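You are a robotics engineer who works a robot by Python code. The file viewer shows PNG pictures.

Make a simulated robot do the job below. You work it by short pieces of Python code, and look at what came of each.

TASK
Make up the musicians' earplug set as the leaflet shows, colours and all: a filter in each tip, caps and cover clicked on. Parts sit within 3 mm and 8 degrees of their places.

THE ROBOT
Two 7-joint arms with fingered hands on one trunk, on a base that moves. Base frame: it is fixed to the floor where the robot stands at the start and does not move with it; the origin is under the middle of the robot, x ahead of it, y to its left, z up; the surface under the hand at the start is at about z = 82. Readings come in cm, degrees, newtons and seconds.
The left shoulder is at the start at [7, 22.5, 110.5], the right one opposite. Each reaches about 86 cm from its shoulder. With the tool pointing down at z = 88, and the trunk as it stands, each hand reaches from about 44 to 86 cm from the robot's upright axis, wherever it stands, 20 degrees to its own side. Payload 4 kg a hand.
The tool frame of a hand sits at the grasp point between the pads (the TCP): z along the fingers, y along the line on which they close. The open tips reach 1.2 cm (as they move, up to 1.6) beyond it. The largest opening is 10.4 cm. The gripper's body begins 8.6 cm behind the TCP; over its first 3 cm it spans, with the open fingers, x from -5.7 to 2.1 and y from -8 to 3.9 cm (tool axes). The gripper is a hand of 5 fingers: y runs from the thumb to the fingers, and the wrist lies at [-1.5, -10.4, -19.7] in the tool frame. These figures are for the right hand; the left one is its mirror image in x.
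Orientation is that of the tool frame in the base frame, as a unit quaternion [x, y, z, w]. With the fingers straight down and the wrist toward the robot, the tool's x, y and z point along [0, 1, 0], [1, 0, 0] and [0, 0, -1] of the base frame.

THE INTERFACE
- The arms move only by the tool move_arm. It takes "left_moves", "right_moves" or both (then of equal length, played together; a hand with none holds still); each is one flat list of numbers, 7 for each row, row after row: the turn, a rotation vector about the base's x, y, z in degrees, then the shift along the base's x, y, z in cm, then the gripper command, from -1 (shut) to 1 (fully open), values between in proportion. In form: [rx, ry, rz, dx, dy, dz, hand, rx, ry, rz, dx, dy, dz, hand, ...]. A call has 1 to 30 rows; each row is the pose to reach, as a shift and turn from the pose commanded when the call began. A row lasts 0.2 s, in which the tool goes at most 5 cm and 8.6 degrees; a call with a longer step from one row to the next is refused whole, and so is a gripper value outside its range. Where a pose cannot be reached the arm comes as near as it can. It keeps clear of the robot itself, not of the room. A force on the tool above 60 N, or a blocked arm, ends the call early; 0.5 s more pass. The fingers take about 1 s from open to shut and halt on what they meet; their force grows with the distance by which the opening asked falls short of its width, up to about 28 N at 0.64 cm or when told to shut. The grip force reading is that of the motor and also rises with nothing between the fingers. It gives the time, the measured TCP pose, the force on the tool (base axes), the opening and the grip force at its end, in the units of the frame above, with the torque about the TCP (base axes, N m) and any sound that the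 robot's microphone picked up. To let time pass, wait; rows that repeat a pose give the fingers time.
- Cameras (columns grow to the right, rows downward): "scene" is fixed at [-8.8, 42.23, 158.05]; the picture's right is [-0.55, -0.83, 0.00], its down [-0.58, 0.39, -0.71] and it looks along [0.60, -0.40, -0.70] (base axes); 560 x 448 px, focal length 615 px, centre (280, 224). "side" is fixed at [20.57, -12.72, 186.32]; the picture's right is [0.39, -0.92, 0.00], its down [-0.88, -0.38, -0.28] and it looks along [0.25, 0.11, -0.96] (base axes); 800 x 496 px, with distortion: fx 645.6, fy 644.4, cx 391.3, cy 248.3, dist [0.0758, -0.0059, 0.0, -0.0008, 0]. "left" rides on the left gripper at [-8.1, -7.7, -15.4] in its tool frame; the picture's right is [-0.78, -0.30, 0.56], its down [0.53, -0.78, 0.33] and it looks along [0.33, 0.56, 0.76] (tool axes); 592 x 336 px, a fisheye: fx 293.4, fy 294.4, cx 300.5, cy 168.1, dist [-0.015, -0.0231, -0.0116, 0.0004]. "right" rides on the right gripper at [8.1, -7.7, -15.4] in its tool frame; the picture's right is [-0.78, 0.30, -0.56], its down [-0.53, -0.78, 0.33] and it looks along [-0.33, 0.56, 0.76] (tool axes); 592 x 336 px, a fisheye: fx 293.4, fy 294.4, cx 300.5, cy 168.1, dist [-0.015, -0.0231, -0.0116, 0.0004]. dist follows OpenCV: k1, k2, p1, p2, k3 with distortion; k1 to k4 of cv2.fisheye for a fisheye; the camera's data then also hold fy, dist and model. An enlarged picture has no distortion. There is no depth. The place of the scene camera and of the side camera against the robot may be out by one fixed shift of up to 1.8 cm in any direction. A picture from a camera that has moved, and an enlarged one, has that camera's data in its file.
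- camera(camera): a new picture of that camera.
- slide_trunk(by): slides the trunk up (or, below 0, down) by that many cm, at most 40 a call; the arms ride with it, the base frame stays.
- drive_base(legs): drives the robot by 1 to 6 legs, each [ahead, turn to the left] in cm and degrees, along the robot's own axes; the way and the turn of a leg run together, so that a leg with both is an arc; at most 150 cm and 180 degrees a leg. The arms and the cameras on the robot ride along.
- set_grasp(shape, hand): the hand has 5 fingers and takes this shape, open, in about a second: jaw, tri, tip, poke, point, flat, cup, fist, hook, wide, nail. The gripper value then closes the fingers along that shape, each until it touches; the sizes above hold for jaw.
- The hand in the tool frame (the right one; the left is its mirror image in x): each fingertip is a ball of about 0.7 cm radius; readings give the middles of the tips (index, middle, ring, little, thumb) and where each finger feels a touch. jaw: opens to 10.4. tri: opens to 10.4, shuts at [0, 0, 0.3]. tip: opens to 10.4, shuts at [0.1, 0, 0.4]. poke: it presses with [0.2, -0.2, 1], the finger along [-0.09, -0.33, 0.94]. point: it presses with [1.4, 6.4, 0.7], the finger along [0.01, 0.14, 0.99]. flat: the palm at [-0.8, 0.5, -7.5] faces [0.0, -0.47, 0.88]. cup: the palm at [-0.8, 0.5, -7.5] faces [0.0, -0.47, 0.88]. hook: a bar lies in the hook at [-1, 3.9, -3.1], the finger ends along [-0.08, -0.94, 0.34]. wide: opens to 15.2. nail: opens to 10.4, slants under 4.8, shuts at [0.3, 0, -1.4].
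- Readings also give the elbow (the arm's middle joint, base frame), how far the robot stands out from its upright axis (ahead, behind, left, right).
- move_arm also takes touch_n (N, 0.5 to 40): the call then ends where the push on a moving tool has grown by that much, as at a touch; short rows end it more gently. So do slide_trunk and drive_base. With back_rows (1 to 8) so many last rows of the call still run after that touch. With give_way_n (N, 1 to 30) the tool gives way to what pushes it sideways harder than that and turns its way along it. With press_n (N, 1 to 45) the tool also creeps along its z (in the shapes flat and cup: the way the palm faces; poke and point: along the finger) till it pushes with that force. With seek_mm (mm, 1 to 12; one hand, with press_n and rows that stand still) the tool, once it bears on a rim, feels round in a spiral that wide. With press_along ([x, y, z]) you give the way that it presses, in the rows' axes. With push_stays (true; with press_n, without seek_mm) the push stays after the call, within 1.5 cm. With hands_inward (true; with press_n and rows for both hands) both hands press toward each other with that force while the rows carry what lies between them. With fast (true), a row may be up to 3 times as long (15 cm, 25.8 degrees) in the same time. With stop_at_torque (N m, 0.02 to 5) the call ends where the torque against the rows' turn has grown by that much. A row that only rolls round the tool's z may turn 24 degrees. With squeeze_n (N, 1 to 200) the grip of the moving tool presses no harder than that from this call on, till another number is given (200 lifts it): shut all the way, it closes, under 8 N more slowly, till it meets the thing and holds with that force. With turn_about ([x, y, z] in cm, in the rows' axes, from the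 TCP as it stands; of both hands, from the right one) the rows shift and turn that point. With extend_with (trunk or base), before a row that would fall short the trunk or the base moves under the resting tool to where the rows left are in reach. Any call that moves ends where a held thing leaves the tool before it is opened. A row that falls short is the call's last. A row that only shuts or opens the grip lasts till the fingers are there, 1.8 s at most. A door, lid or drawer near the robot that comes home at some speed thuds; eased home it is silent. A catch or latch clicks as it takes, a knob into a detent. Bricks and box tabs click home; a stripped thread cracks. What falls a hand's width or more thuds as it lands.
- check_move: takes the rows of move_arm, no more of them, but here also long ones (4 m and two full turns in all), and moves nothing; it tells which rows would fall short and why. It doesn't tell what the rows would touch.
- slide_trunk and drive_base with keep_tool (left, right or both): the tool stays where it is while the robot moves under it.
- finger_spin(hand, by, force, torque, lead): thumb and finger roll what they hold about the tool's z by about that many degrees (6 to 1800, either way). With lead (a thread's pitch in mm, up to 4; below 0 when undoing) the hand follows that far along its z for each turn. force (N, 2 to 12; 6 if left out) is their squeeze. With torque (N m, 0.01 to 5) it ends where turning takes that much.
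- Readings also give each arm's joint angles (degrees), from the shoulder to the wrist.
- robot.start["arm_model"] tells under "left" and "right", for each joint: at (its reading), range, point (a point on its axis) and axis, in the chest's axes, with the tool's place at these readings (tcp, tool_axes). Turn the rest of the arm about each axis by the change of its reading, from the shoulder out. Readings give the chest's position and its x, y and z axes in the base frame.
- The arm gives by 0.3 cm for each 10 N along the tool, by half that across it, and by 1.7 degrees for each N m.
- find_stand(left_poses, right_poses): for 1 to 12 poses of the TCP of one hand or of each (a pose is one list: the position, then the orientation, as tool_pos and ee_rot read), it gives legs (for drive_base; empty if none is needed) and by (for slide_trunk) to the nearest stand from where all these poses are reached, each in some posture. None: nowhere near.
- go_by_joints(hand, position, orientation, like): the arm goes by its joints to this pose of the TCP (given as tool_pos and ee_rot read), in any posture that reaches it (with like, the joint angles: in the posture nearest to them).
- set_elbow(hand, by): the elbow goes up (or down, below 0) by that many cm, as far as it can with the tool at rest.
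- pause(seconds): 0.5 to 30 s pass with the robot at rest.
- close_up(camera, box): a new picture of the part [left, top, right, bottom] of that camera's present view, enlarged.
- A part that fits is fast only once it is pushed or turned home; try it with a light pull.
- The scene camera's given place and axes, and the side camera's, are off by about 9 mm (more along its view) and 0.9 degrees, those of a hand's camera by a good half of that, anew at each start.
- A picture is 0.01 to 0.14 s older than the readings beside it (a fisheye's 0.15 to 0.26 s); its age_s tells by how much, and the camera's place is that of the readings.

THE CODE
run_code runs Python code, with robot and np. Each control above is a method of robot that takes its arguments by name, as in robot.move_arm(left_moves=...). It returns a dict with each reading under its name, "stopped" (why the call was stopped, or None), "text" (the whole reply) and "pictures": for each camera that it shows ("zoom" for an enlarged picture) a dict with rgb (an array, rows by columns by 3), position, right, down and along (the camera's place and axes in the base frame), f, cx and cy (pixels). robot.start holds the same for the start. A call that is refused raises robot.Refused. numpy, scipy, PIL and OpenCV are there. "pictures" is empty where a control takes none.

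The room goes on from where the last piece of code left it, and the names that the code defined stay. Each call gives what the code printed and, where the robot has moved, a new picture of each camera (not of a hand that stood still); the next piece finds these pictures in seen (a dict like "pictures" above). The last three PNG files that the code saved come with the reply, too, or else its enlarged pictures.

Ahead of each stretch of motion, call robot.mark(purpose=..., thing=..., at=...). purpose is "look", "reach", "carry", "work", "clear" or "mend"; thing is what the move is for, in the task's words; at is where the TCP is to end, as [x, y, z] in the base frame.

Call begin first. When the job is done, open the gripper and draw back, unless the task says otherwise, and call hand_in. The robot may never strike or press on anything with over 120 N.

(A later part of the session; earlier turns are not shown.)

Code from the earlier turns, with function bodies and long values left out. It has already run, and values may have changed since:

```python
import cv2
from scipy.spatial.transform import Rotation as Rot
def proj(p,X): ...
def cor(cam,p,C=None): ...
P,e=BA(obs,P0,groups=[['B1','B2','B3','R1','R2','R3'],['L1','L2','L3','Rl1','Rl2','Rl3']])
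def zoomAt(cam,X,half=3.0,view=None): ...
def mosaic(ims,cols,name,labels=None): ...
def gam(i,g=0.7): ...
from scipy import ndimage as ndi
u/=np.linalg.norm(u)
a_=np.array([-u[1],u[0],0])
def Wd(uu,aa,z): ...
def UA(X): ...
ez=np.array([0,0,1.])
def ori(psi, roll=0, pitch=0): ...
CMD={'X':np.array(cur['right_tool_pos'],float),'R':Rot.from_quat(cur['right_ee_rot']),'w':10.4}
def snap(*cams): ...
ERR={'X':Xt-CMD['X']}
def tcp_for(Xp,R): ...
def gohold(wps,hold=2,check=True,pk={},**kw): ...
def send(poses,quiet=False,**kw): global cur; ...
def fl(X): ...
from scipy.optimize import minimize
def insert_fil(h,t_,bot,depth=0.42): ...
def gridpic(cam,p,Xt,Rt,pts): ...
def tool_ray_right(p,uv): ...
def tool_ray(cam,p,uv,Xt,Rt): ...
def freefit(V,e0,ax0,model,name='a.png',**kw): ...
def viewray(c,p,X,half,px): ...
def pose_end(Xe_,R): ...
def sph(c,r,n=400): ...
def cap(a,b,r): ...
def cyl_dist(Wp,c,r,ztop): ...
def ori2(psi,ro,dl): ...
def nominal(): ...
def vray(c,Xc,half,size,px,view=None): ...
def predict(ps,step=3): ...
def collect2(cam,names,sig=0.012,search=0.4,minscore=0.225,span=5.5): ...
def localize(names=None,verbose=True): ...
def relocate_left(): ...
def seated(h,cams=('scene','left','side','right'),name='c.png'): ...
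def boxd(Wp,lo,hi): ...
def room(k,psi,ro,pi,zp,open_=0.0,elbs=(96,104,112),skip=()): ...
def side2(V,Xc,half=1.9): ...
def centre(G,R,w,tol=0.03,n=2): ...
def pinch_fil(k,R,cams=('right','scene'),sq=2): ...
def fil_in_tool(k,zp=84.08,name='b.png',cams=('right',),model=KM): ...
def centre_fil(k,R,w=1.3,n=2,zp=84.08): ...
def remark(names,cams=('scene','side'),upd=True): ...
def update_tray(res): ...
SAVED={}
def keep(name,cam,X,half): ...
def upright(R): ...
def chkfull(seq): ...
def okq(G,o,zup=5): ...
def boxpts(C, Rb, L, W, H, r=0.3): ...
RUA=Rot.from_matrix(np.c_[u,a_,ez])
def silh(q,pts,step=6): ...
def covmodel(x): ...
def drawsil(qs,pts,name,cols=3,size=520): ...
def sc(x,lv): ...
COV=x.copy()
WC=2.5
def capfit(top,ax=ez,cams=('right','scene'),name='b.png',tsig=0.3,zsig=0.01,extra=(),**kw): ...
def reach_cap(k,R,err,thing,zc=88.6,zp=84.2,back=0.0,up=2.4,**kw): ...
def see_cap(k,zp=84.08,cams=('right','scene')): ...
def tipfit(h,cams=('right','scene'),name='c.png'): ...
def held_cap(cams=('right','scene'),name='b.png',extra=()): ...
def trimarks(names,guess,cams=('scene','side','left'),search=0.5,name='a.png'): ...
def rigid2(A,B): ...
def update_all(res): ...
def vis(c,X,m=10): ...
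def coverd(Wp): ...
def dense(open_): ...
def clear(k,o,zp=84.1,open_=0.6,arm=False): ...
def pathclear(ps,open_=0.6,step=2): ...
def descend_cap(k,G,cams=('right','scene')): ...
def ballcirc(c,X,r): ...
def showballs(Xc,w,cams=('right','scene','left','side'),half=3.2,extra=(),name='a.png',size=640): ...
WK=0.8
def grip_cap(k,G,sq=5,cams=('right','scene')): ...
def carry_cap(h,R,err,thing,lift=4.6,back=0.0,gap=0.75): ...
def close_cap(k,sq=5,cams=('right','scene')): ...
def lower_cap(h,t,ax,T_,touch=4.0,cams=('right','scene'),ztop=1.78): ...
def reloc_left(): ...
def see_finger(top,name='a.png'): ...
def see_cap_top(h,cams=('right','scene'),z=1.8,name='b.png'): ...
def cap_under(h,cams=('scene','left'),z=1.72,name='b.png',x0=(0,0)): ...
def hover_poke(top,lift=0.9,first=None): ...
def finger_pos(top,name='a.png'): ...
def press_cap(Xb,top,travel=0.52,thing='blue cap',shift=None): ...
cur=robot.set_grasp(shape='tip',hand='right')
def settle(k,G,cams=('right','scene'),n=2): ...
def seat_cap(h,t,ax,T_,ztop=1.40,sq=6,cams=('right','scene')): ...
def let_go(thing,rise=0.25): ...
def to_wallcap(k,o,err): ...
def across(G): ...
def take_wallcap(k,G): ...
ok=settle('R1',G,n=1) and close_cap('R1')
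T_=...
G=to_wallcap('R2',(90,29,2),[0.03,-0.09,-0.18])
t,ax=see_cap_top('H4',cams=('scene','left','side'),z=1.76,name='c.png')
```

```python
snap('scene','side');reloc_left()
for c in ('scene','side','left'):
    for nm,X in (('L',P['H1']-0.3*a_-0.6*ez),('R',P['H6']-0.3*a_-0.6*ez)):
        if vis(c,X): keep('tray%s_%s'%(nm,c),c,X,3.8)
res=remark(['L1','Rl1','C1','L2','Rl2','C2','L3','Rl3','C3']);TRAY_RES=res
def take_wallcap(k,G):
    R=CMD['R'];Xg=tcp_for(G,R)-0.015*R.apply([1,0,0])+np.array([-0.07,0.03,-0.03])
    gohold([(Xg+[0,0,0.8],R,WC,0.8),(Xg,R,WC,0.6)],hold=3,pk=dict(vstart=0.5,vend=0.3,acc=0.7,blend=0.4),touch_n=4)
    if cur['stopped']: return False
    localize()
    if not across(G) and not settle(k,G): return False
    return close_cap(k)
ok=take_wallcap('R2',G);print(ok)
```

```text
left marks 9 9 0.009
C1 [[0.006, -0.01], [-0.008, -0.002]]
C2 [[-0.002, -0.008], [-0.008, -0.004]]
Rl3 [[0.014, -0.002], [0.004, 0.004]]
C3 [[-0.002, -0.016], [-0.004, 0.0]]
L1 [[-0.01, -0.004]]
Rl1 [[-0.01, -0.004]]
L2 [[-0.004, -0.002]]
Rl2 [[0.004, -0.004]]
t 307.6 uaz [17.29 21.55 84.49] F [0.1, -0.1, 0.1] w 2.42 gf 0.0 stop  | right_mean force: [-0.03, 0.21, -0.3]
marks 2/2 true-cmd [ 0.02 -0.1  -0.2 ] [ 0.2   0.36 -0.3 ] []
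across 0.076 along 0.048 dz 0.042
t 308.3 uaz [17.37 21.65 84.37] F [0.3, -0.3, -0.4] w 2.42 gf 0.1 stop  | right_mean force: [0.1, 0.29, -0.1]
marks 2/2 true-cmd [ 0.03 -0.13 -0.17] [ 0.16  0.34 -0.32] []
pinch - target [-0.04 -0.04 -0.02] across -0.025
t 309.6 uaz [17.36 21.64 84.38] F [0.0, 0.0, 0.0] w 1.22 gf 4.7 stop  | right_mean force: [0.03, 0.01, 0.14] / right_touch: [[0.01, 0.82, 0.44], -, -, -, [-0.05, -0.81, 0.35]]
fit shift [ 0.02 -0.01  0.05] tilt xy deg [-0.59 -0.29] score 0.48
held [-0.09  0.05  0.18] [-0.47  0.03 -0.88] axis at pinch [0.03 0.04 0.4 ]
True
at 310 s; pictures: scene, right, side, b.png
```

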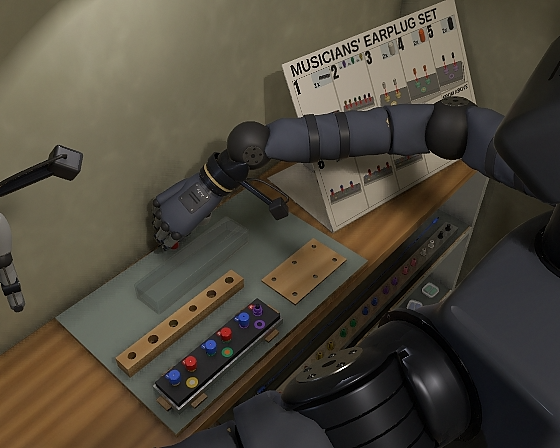

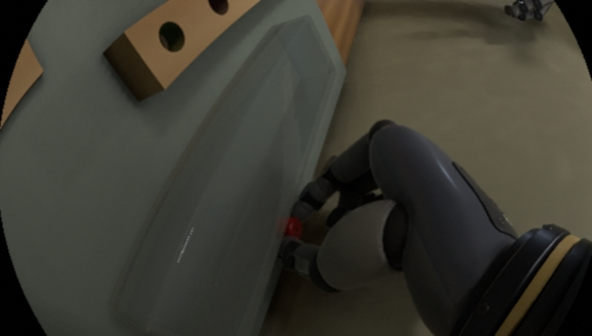

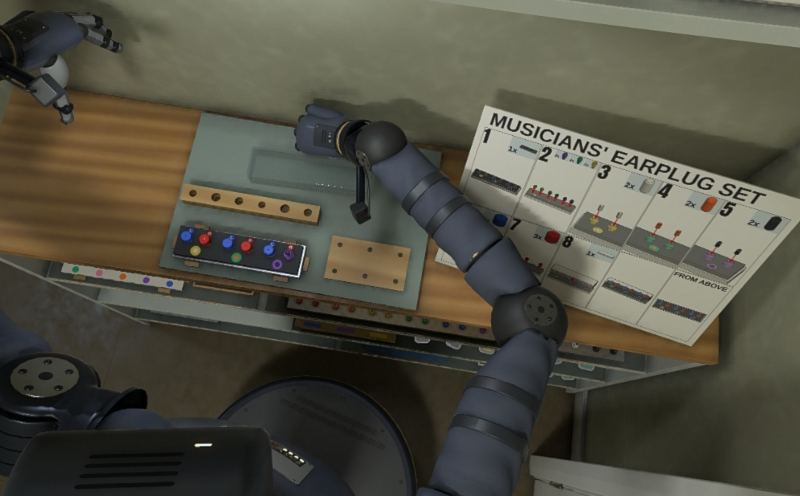

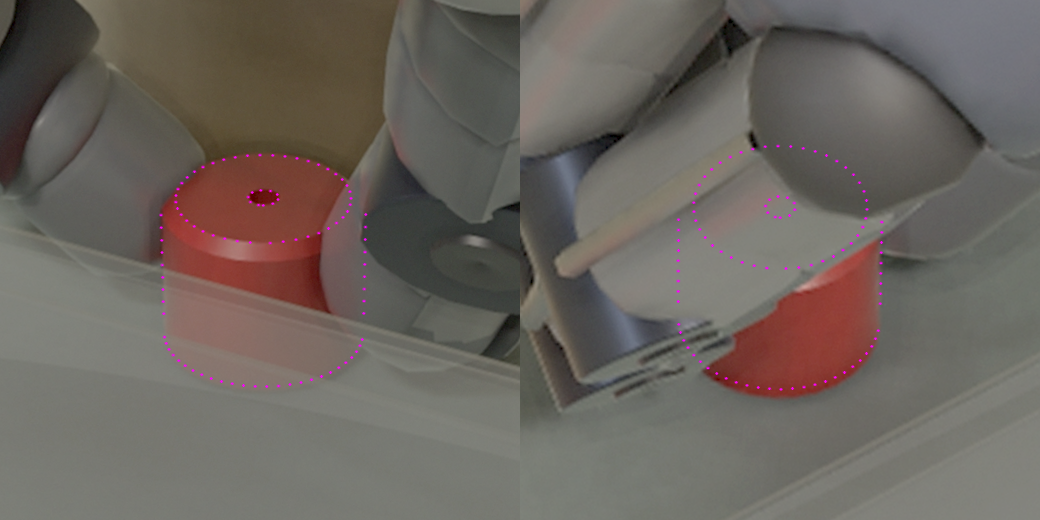

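```python
P['T6']=P['H6']+np.array([0.0,0.02,1.19])
carry_cap('H6',ori(38,29,2),[0.14,-0.1,-0.12],'red cap',back=0.4)
snap('scene','left')
t,ax=held_cap();T_,tax=tipfit('H6');print('bottom - rim',t-1.28*ax-T_)
```

```text
t 313.0 uaz [15.18  0.06 88.34] F [0.0, 0.0, 0.2] w 1.21 gf 5.7 stop  | right_mean force: [-0.43, -0.02, -0.13] / right_touch: [[0.16, 0.81, 0.39], -, -, -, [0.0, -0.86, 0.27]]
marks 6/6 true-cmd [-0.08 -0.06 -0.23] [ 0.06  0.28 -0.13] []
fit shift [-0.02  0.02 -0.04] tilt xy deg [ 0.6  -0.31] score 0.63
held [-0.05  0.05  0.2 ]
fit shift [ 0.02  0.02 -0.02] tilt xy deg [ 2.08 -1.5 ] score 0.69
tip rim - hole [0.02 0.04 1.17]
bottom - rim [-0.28  0.04  0.62]
at 313 s; pictures: scene, right, side, b.png, c.png
```

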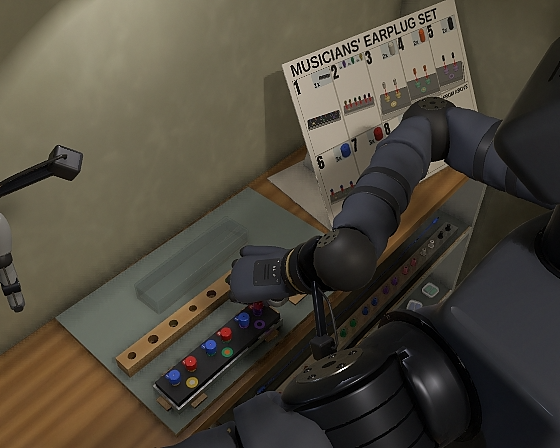

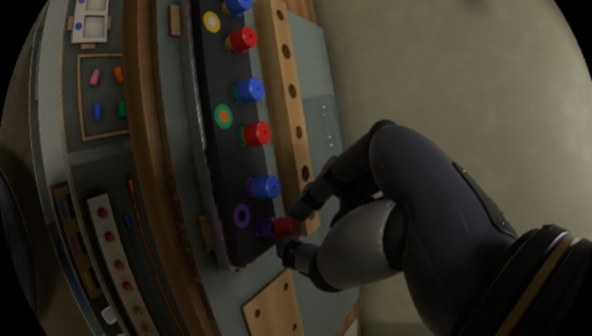

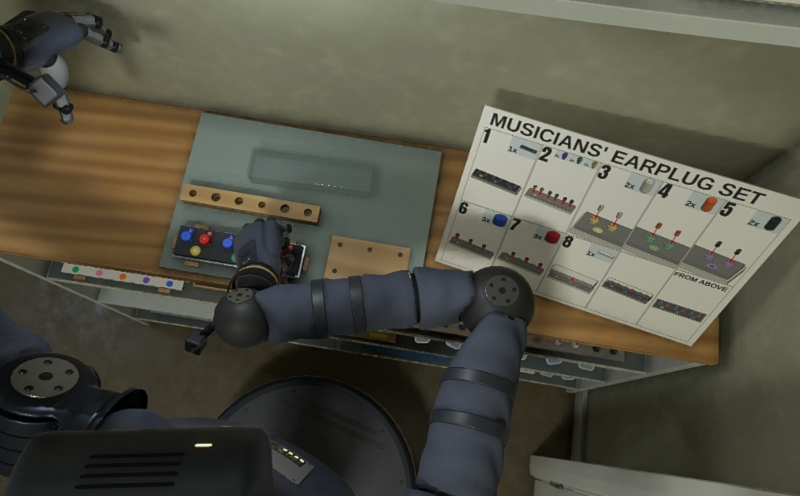

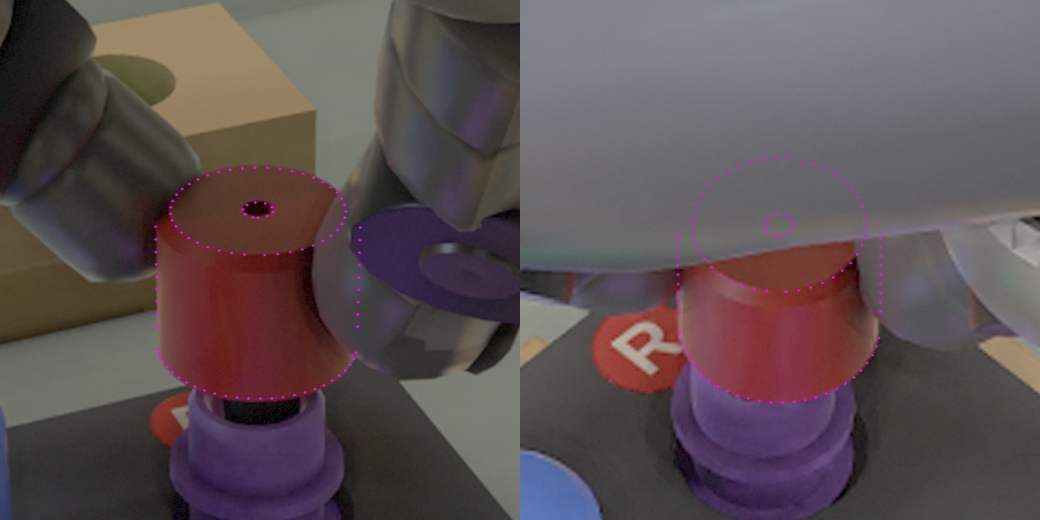

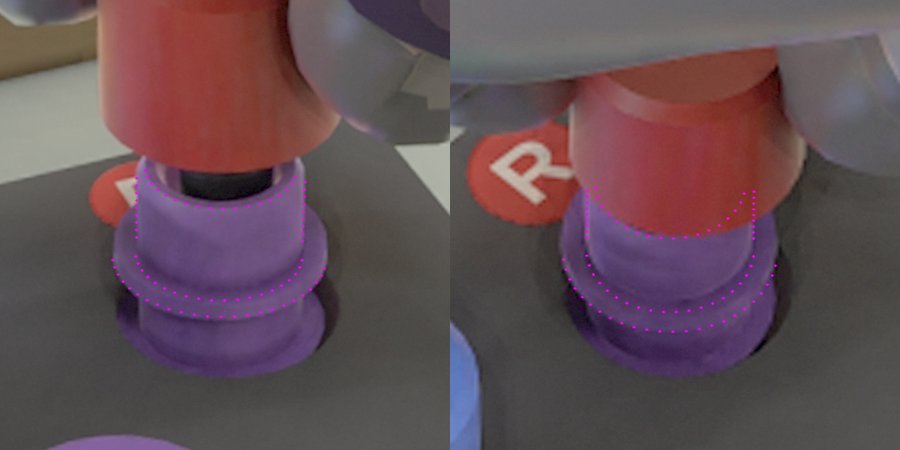

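```python
P['T6']=T_.copy();d=T_-(t-1.28*ax);d[2]=0;X0=CMD['X'].copy()
send([(X0+d*0.6,CMD['R'],WK)]+[(X0+d-[0,0,0.03],CMD['R'],WK)]*3)
localize();snap('scene');t,ax=held_cap();print('bottom - rim',t-1.28*ax-T_)
```

```text
t 313.9 uaz [15.37  0.56 88.33] F [0.7, 0.4, -0.8] w 1.21 gf 4.7 stop  | right_mean force: [-0.02, 0.35, -0.01] / right_touch: [[0.07, 0.81, 0.41], -, -, -, [0.02, -0.79, 0.29]]
marks 9/9 true-cmd [ 0.08 -0.03 -0.15] [ 0.08  0.43 -0.08] []
fit shift [-0.    0.    0.01] tilt xy deg [ 0.75 -0.24] score 0.65
held [-0.05  0.05  0.19]
bottom - rim [0.16 0.03 0.68]
at 314 s; pictures: scene, right, side, b.png
```

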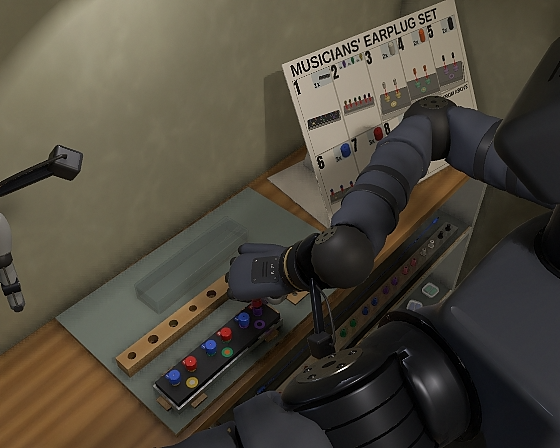

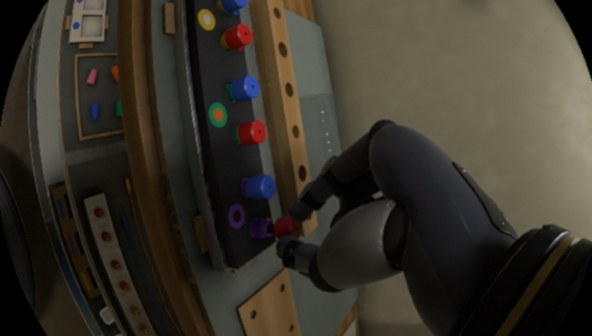

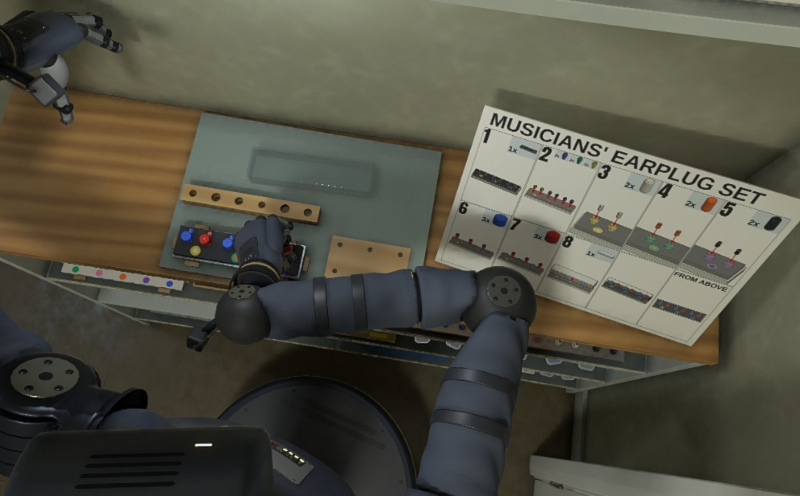

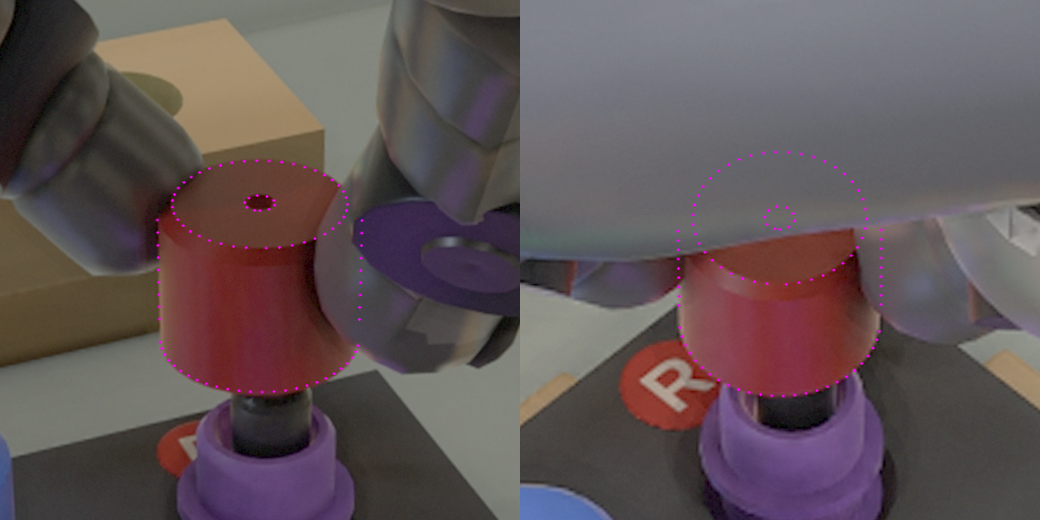

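```python
t,ax,hd=seat_cap('H6',t,ax,T_,ztop=1.40,sq=6)
```

```text
t 316.5 uaz [15.47  0.34 86.68] F [0.6, -0.4, 4.1] w 1.23 gf 5.2 stop  | right_mean force: [0.02, 0.36, 4.74] / right_touch: [[-0.03, 0.73, 0.29], -, -, -, [0.02, -0.86, 0.15]] / heard: snap
marks 9/9 true-cmd [ 0.09 -0.06 -0.03] [ 0.11  0.3  -0.08] []
fit shift [ 0.01 -0.02  0.24] tilt xy deg [ 0.15 -0.25] score 0.54
held [-0.18  0.05 -0.01]
top - hole [ 0.03 -0.05  1.76] bot - hole [ 0.03 -0.04  0.48]
at 317 s; pictures: scene, right, side, b.png
```

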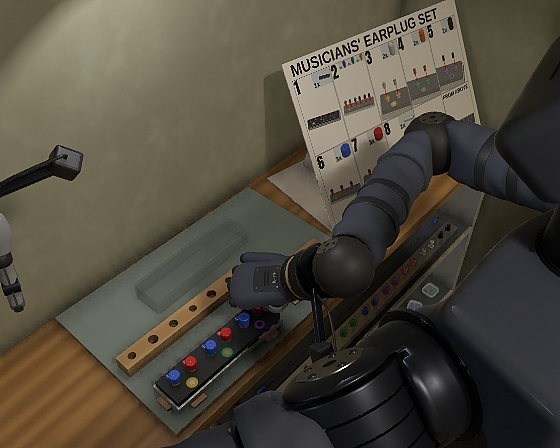

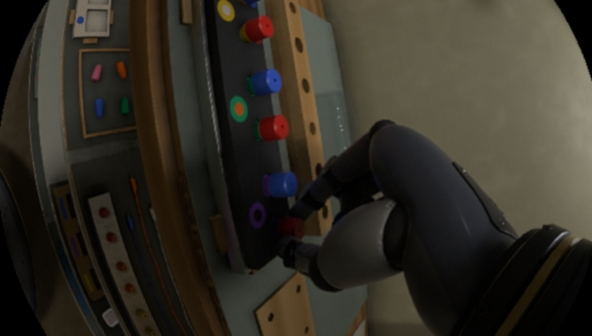

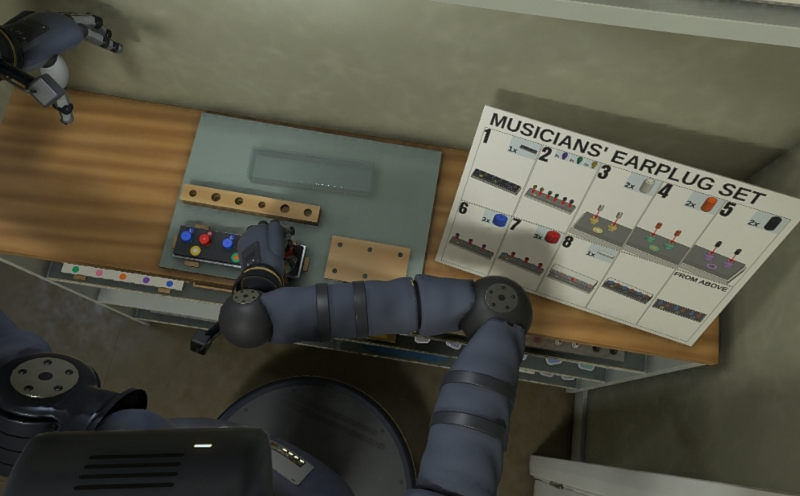

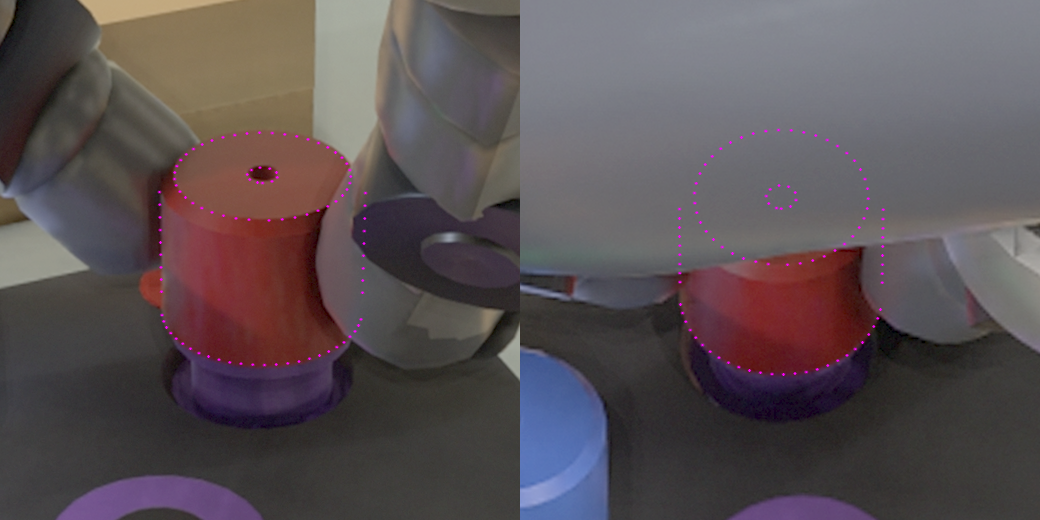

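```python
let_go('red cap')
KT=[k for k in SAVED if k.startswith('tray')];print(KT)
hu=(P['H6']-P['H1']);hu/=np.linalg.norm(hu);TANG=np.degrees(np.arctan2(hu@a_,hu@u));print(TANG)
TC=(P['H1']+P['H6'])/2;ha=np.cross(ez,hu)
def rectpts(C,ang,L,W,z,step=0.12):
    Rb=Rot.from_euler('z',ang,degrees=True)*RUA;out=[]
    for s in (1,-1):
        x=np.arange(-L/2,L/2,step);out.append(np.c_[x,0*x+s*W/2,0*x]);y=np.arange(-W/2,W/2,step);out.append(np.c_[0*y+s*L/2,y,0*y])
    Q=Rb.apply(np.vstack(out))+C;Q[:,2]=z;return Q
def drawpts(qs,sets,name,cols=3,size=640,g=0.55):
    ims=[]
    for q in qs:
        im=np.ascontiguousarray(gam(q['rgb'],g))
        for S,col in zip(sets,((255,0,255),(0,255,255),(255,255,0))):
            for x,y in proj(q,S):
                if abs(x)<2000 and abs(y)<2000: cv2.circle(im,(int(round(x*4)),int(round(y*4))),3,col,-1,cv2.LINE_AA,2)
        s=size/max(im.shape[:2]);ims.append(cv2.resize(im,None,fx=s,fy=s,interpolation=cv2.INTER_AREA if s<1 else cv2.INTER_CUBIC))
    mosaic(ims,cols,name)
C=TC-0.40*ha
drawpts([SAVED[k] for k in KT],[rectpts(C,TANG,19.85,4.75,85.15),rectpts(C,TANG,20.5,5.4,84.3)],'a.png',2,800)
```

```text
['trayL_scene', 'trayR_scene', 'trayL_side', 'trayR_side', 'trayL_left']
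-0.796902170182997
at 318 s; pictures: scene, right, side
```

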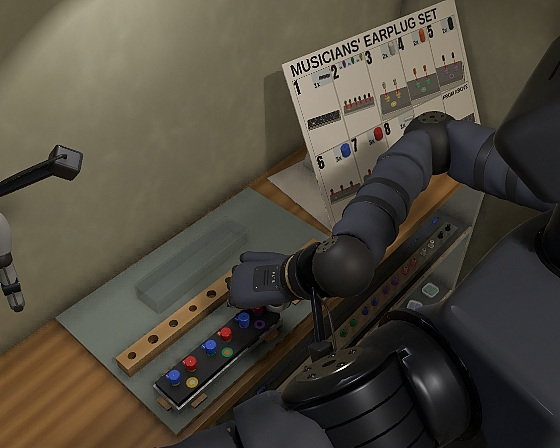

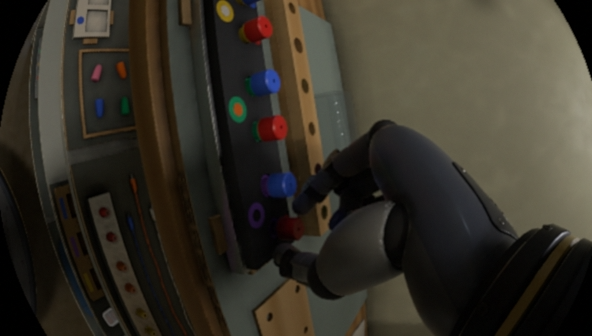

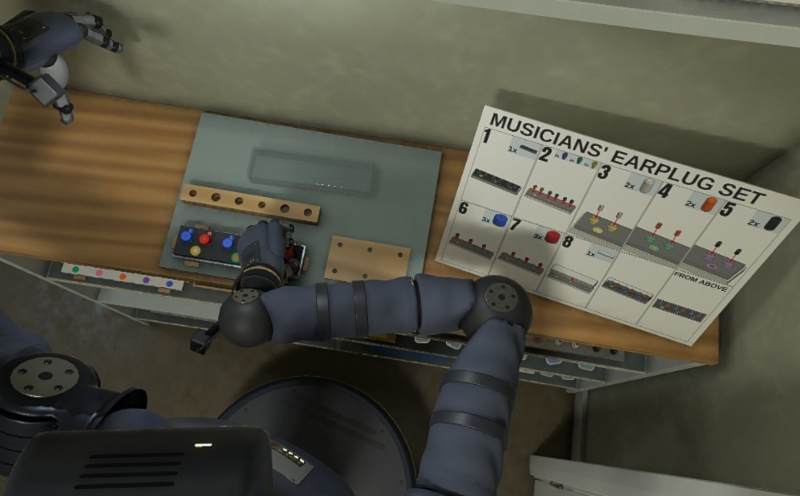

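View /tmp/a.png

```text
The path /tmp/a.png does not exist. Please provide a valid path.
```

```python
import os;print(os.getcwd())
drawpts([SAVED[k] for k in KT],[rectpts(C,TANG,19.85,4.75,85.15),rectpts(C,TANG,20.5,5.4,84.3)],'d.png',2,800)
```

```text
/workdir/runs/start0
at 318 s; pictures: none, as the robot has not moved
```

```python
drawpts([SAVED[k] for k in KT[:2]],[rectpts(C,TANG,19.85,4.75,85.15),rectpts(C,TANG,20.5,5.4,84.3)],'a.png',2,800)
drawpts([SAVED[k] for k in KT[2:]],[rectpts(C,TANG,19.85,4.75,85.15),rectpts(C,TANG,20.5,5.4,84.3)],'b.png',2,800)
```

```text
at 318 s; pictures: a.png, b.png
```

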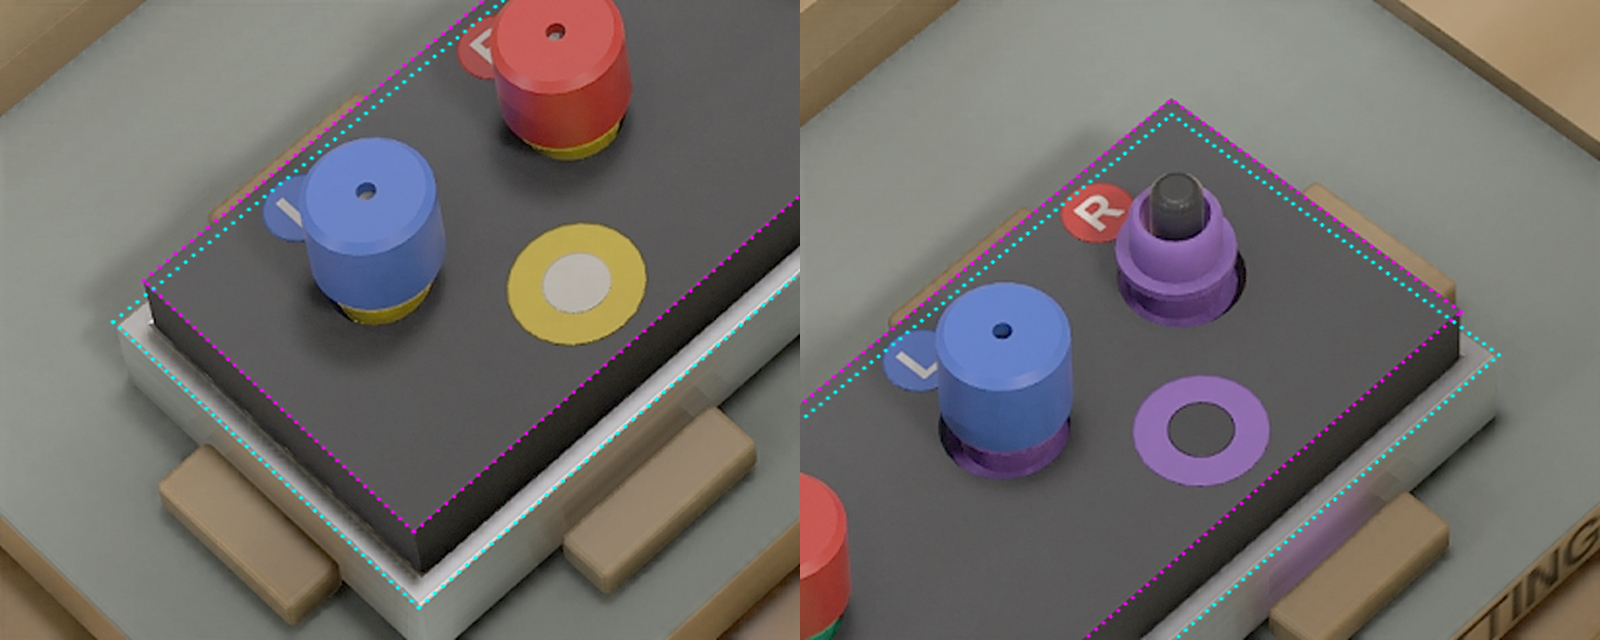

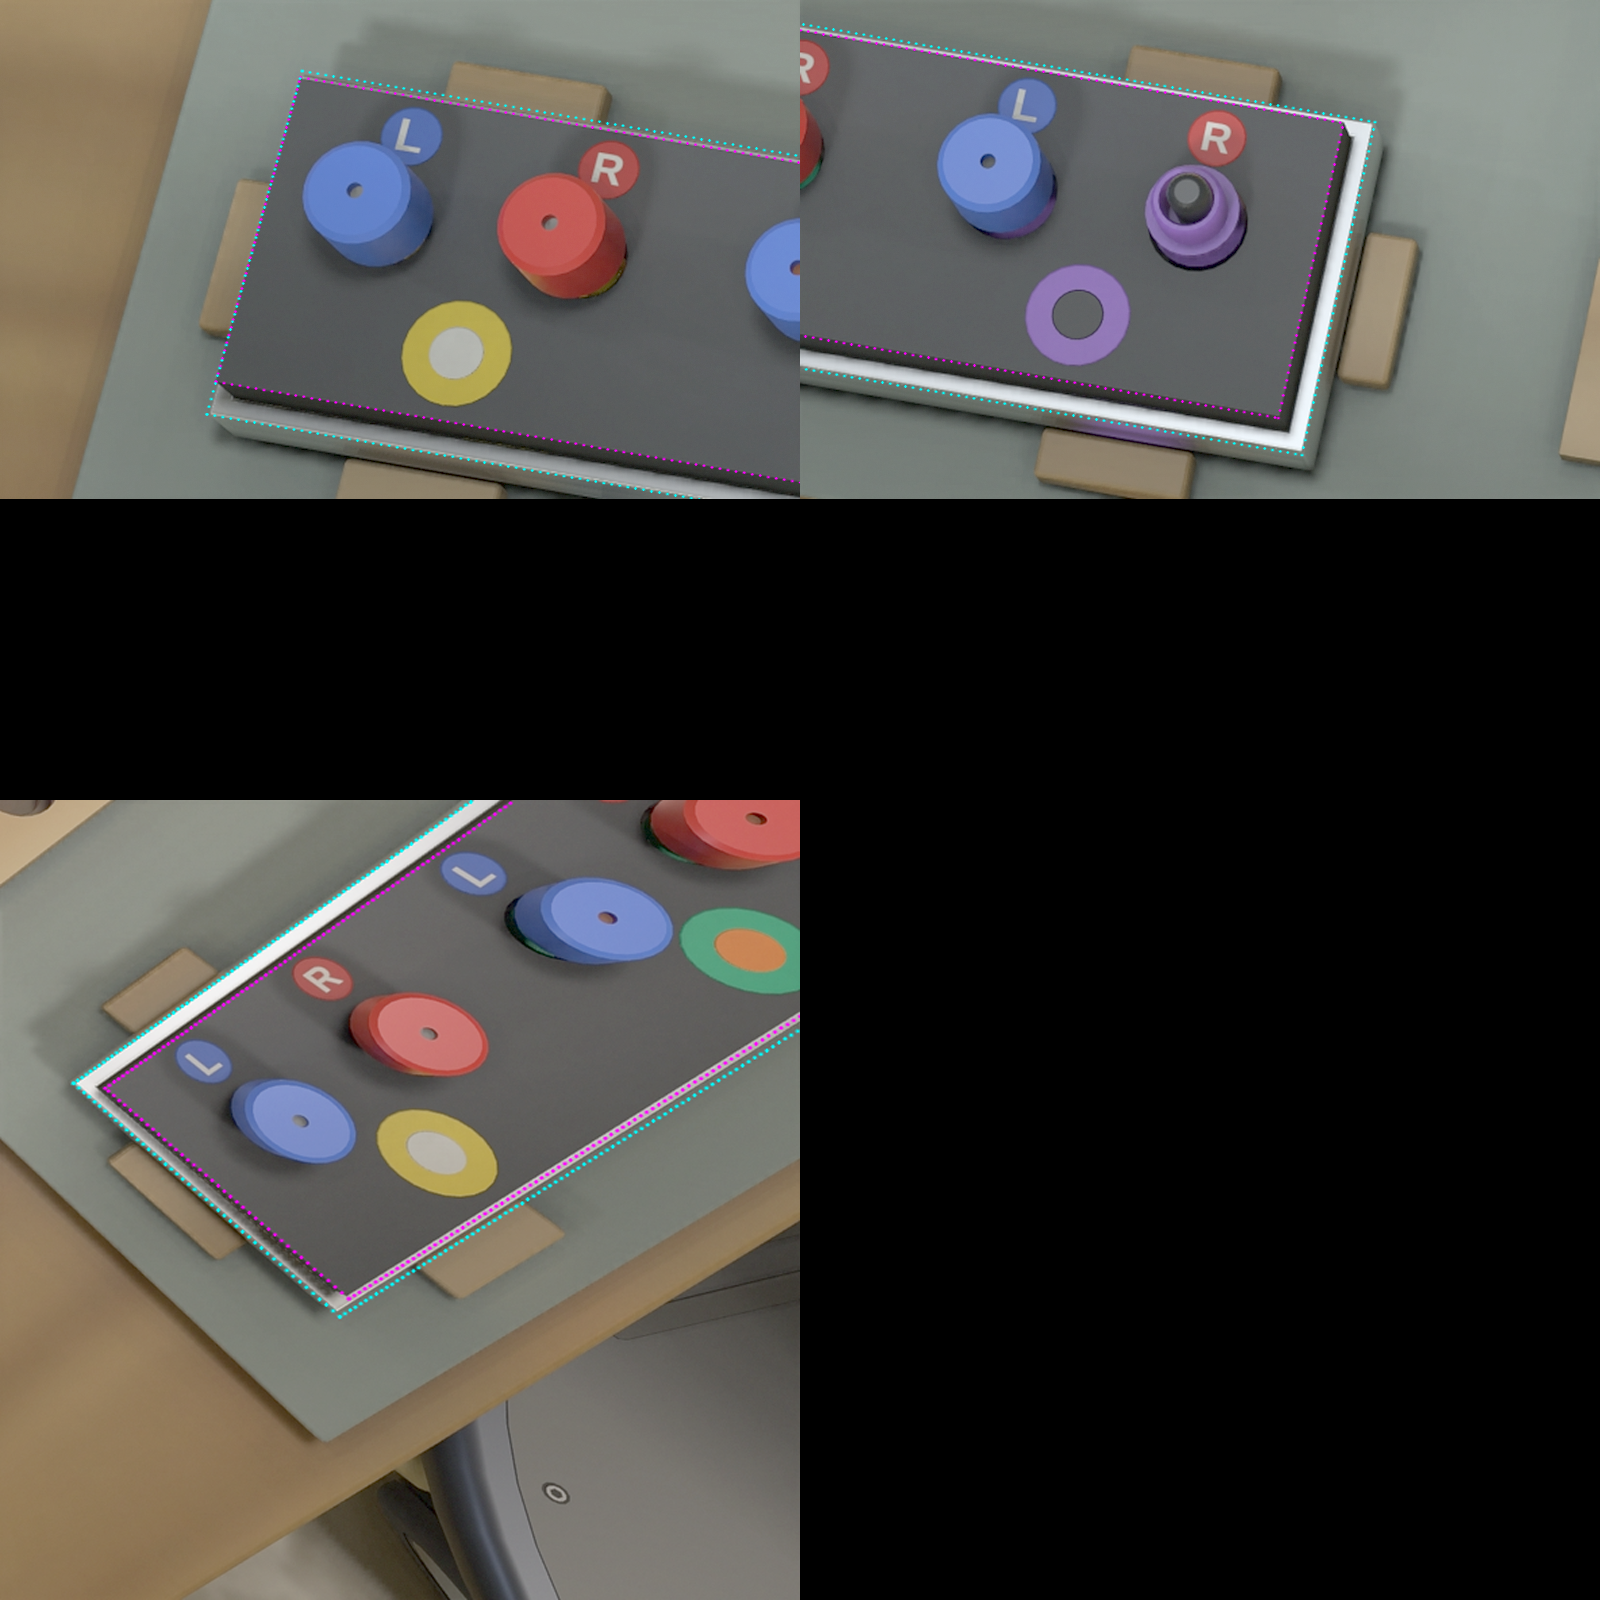

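```python
TRAYC=C.copy()
snap('scene','side');reloc_left()
def gradims(q):
    I=np.log(q['rgb'].astype(np.float32).mean(2)+8)
    return [[ndi.gaussian_filter(I,s,order=od)*s for od in ((0,1),(1,0))] for s in (2.5,1.3)]
DIM=(20.45,5.31,3.31,0.29)
def coverviews(Cb,Rb,cams=('scene','side','left'),half=4.4):
    qs=[]
    for c in cams:
        for s in (-1,1):
            X=Cb+Rb.apply([s*9.0,0,1.6])
            if vis(c,X,25): qs.append(cor(c,zoomAt(c,X,half)))
    return qs
def coverfit(qs,Cb,Rb,sig=(0.2,0.2,0.005,0.01,0.01,1.0),name='a.png',starts=1):
    Gs=[gradims(q) for q in qs];sig=np.array(sig,float)
    def pose(x): return Cb+RUA.apply(x[:3]),Rot.from_rotvec(RUA.apply(np.radians(x[3:])))*Rb
    def f(z,lv):
        pts=boxpts(*pose(z*sig),*DIM);S=0
        for q,g in zip(qs,Gs):
            A,N=silh(q,pts,3)
            if len(A)<5: continue
            X_,Y_=A[None,:,0].astype(np.float32),A[None,:,1].astype(np.float32)
            v=cv2.remap(g[lv][0],X_,Y_,cv2.INTER_LINEAR)[0]*N[:,0]+cv2.remap(g[lv][1],X_,Y_,cv2.INTER_LINEAR)[0]*N[:,1]
            S+=np.minimum(np.abs(v),0.02).mean()/0.02
        return -S/len(qs)+0.004*(z@z)
    z=np.zeros(6)
    for lv,st in ((0,0.4),(0,0.2),(1,0.1)):
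        z=minimize(f,z,args=(lv,),method='Nelder-Mead',options=dict(initial_simplex=np.vstack([z,z+np.eye(6)*st]),xatol=1e-2,fatol=1e-4,maxfev=300)).x
    C2,R2=pose(z*sig);print('shift',np.round(z*sig,3),'score %.2f'%-f(z,1))
    if name: drawsil(qs,boxpts(C2,R2,*DIM),name,3,600)
    return C2,R2
Cb=Wd(COV[0],COV[1],83.02);Rb=Rot.from_euler('z',COV[2],degrees=True)*RUA
Cb,Rb=coverfit(coverviews(Cb,Rb),Cb,Rb);print(UA(Cb),np.degrees((Rb*RUA.inv()).as_rotvec()))
up=(CMD['X']+[0,0,3],CMD['R'])
Ra=ori(1.4,0,1);Rt_=ori(TANG,0,1)
print(chkfull([up,(Cb+[0,0,7],Ra),(Cb+[0,0,2.55],Ra),(Cb+[0,0,7.5],Ra),(TRAYC+[0,0,5.3],Rt_),(TRAYC+[0,0,1.3],Rt_)]))
```

```text
left marks 9 9 0.009
shift [ 0.04  0.    0.   -0.    0.    0.05] score 0.88
[16.33 15.26 83.02] [0.   0.   1.46]
every row is in reach
right fingertips at the last pose, as now bent (base frame): [[38.0, 21.0, 86.0], [36.0, 19.6, 91.5], [36.1, 17.8, 92.4], [36.1, 16.6, 93.0], [34.2, 20.0, 86.0]]
at 318 s; pictures: scene, side, a.png
```

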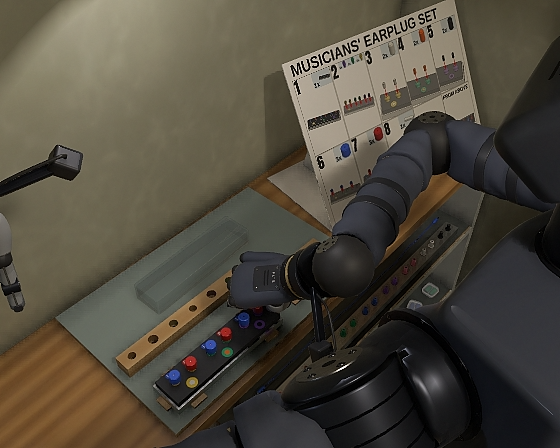

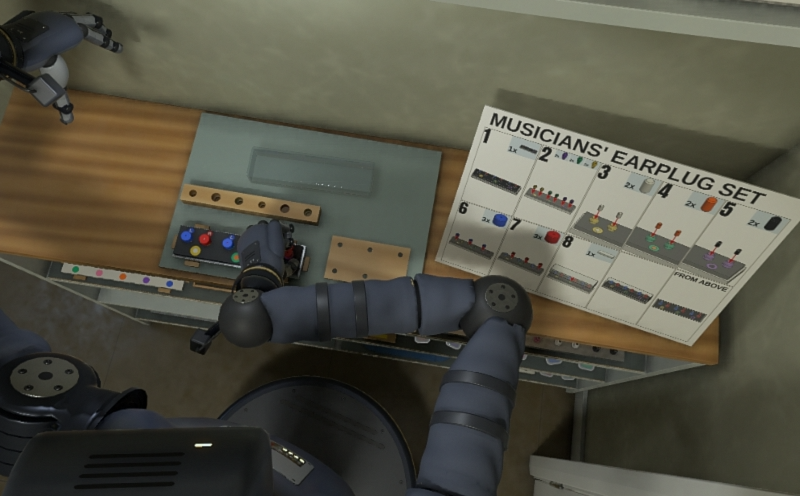

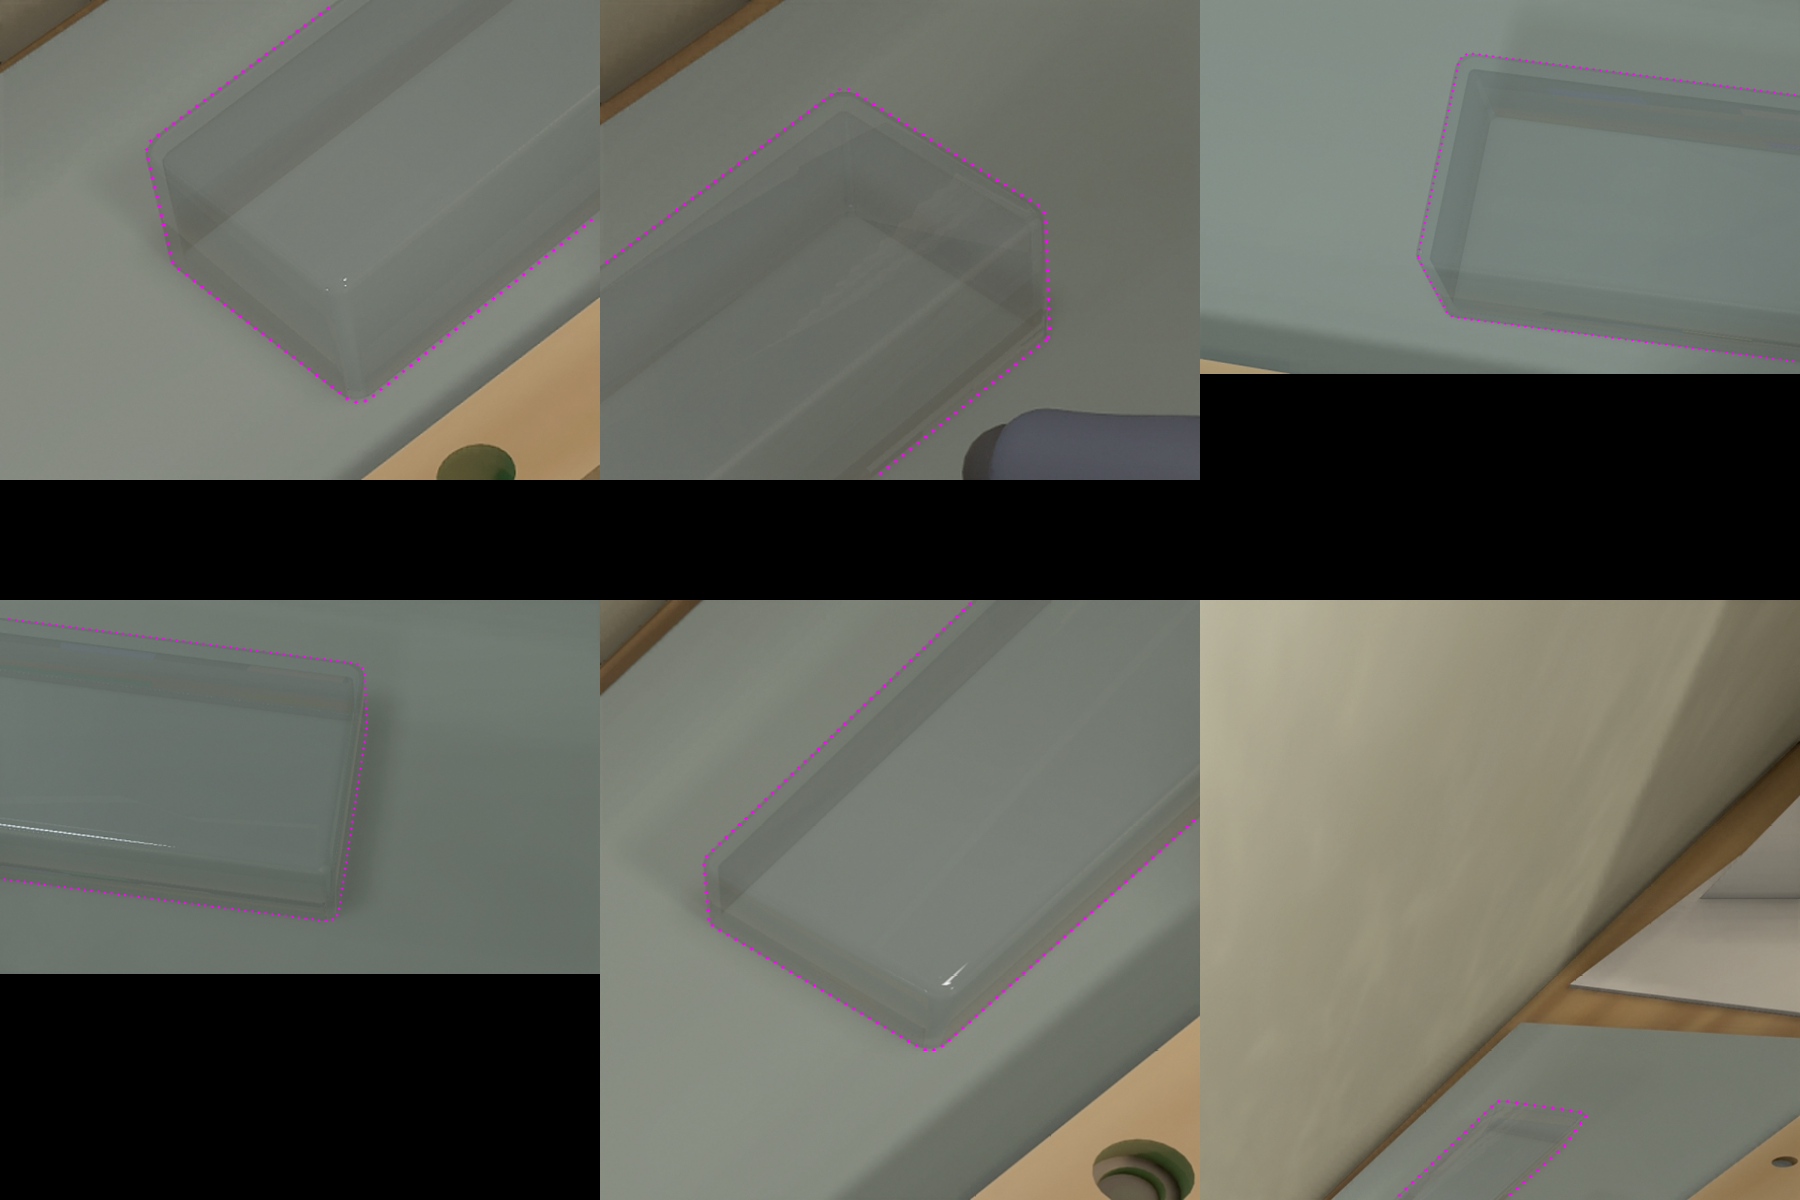

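```python
Ra=ori(1.46,0,1);ERR['X']=np.array([0.04,-0.07,-0.17])
Xg=Cb+[0,0,2.55]-ERR['X']+0.05*a_;ov=Xg+[0,0,3.4]
robot.mark(purpose='reach',thing='cover',at=fl(Xg))
u0=CMD['X']+[0,0,2.4]
gohold([(u0,CMD['R'],2.4,1.5),(ov,Ra,6.0)],hold=0,pk=dict(vstart=0.7,vend=0.6,acc=0.8,blend=1.2))
cur=robot.set_grasp(shape='jaw',hand='right');CMD['w']=10.4
gohold([(Xg+[0,0,2.2],Ra,8.0,0.7),(Xg+[0,0,1.2],Ra,7.2,0.7),(Xg,Ra,7.2,0.7)],hold=3,pk=dict(vstart=0.4,vend=0.35,acc=0.7,blend=0.3))
Xt,Rt=localize();snap('scene','side','left')
ft=np.array(cur['right_fingertips']);print(ft);print(np.round([Rb.inv().apply(Xt+Rt.apply(f)-Cb) for f in ft],2))
t,ax=see_cap_top('H6',cams=('scene',),z=1.76,name='c.png')
```

```text
t 320.4 uaz [16.4  15.51 88.75] F [-0.1, 1.3, -0.2] w 5.84 gf 0.1 stop  | 
t 323.2 uaz [16.36 15.41 85.5 ] F [-0.1, 0.5, 0.0] w 7.24 gf 0.0 stop  | right_mean force: [-0.09, 0.12, -0.4]
marks 4/4 true-cmd [-0.   -0.11 -0.06] [ 0.03  0.02 -0.13] []
[[ 0.54  4.41  0.37]
 [-1.09  4.32  0.39]
 [-2.75  4.36  0.08]
 [-4.2   4.21 -1.19]
 [-0.02 -4.41  0.35]]
[[-0.5   4.41  2.36]
 [ 1.13  4.32  2.34]
 [ 2.79  4.35  2.65]
 [ 4.24  4.18  3.92]
 [ 0.04 -4.41  2.23]]
fit shift [ 0.03 -0.01  0.05] tilt xy deg [-0.03  0.19] score 0.81
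H6 top - hole [ 0.03 -0.01  1.81] lean 0.2
at 323 s; pictures: scene, right, side, c.png
```

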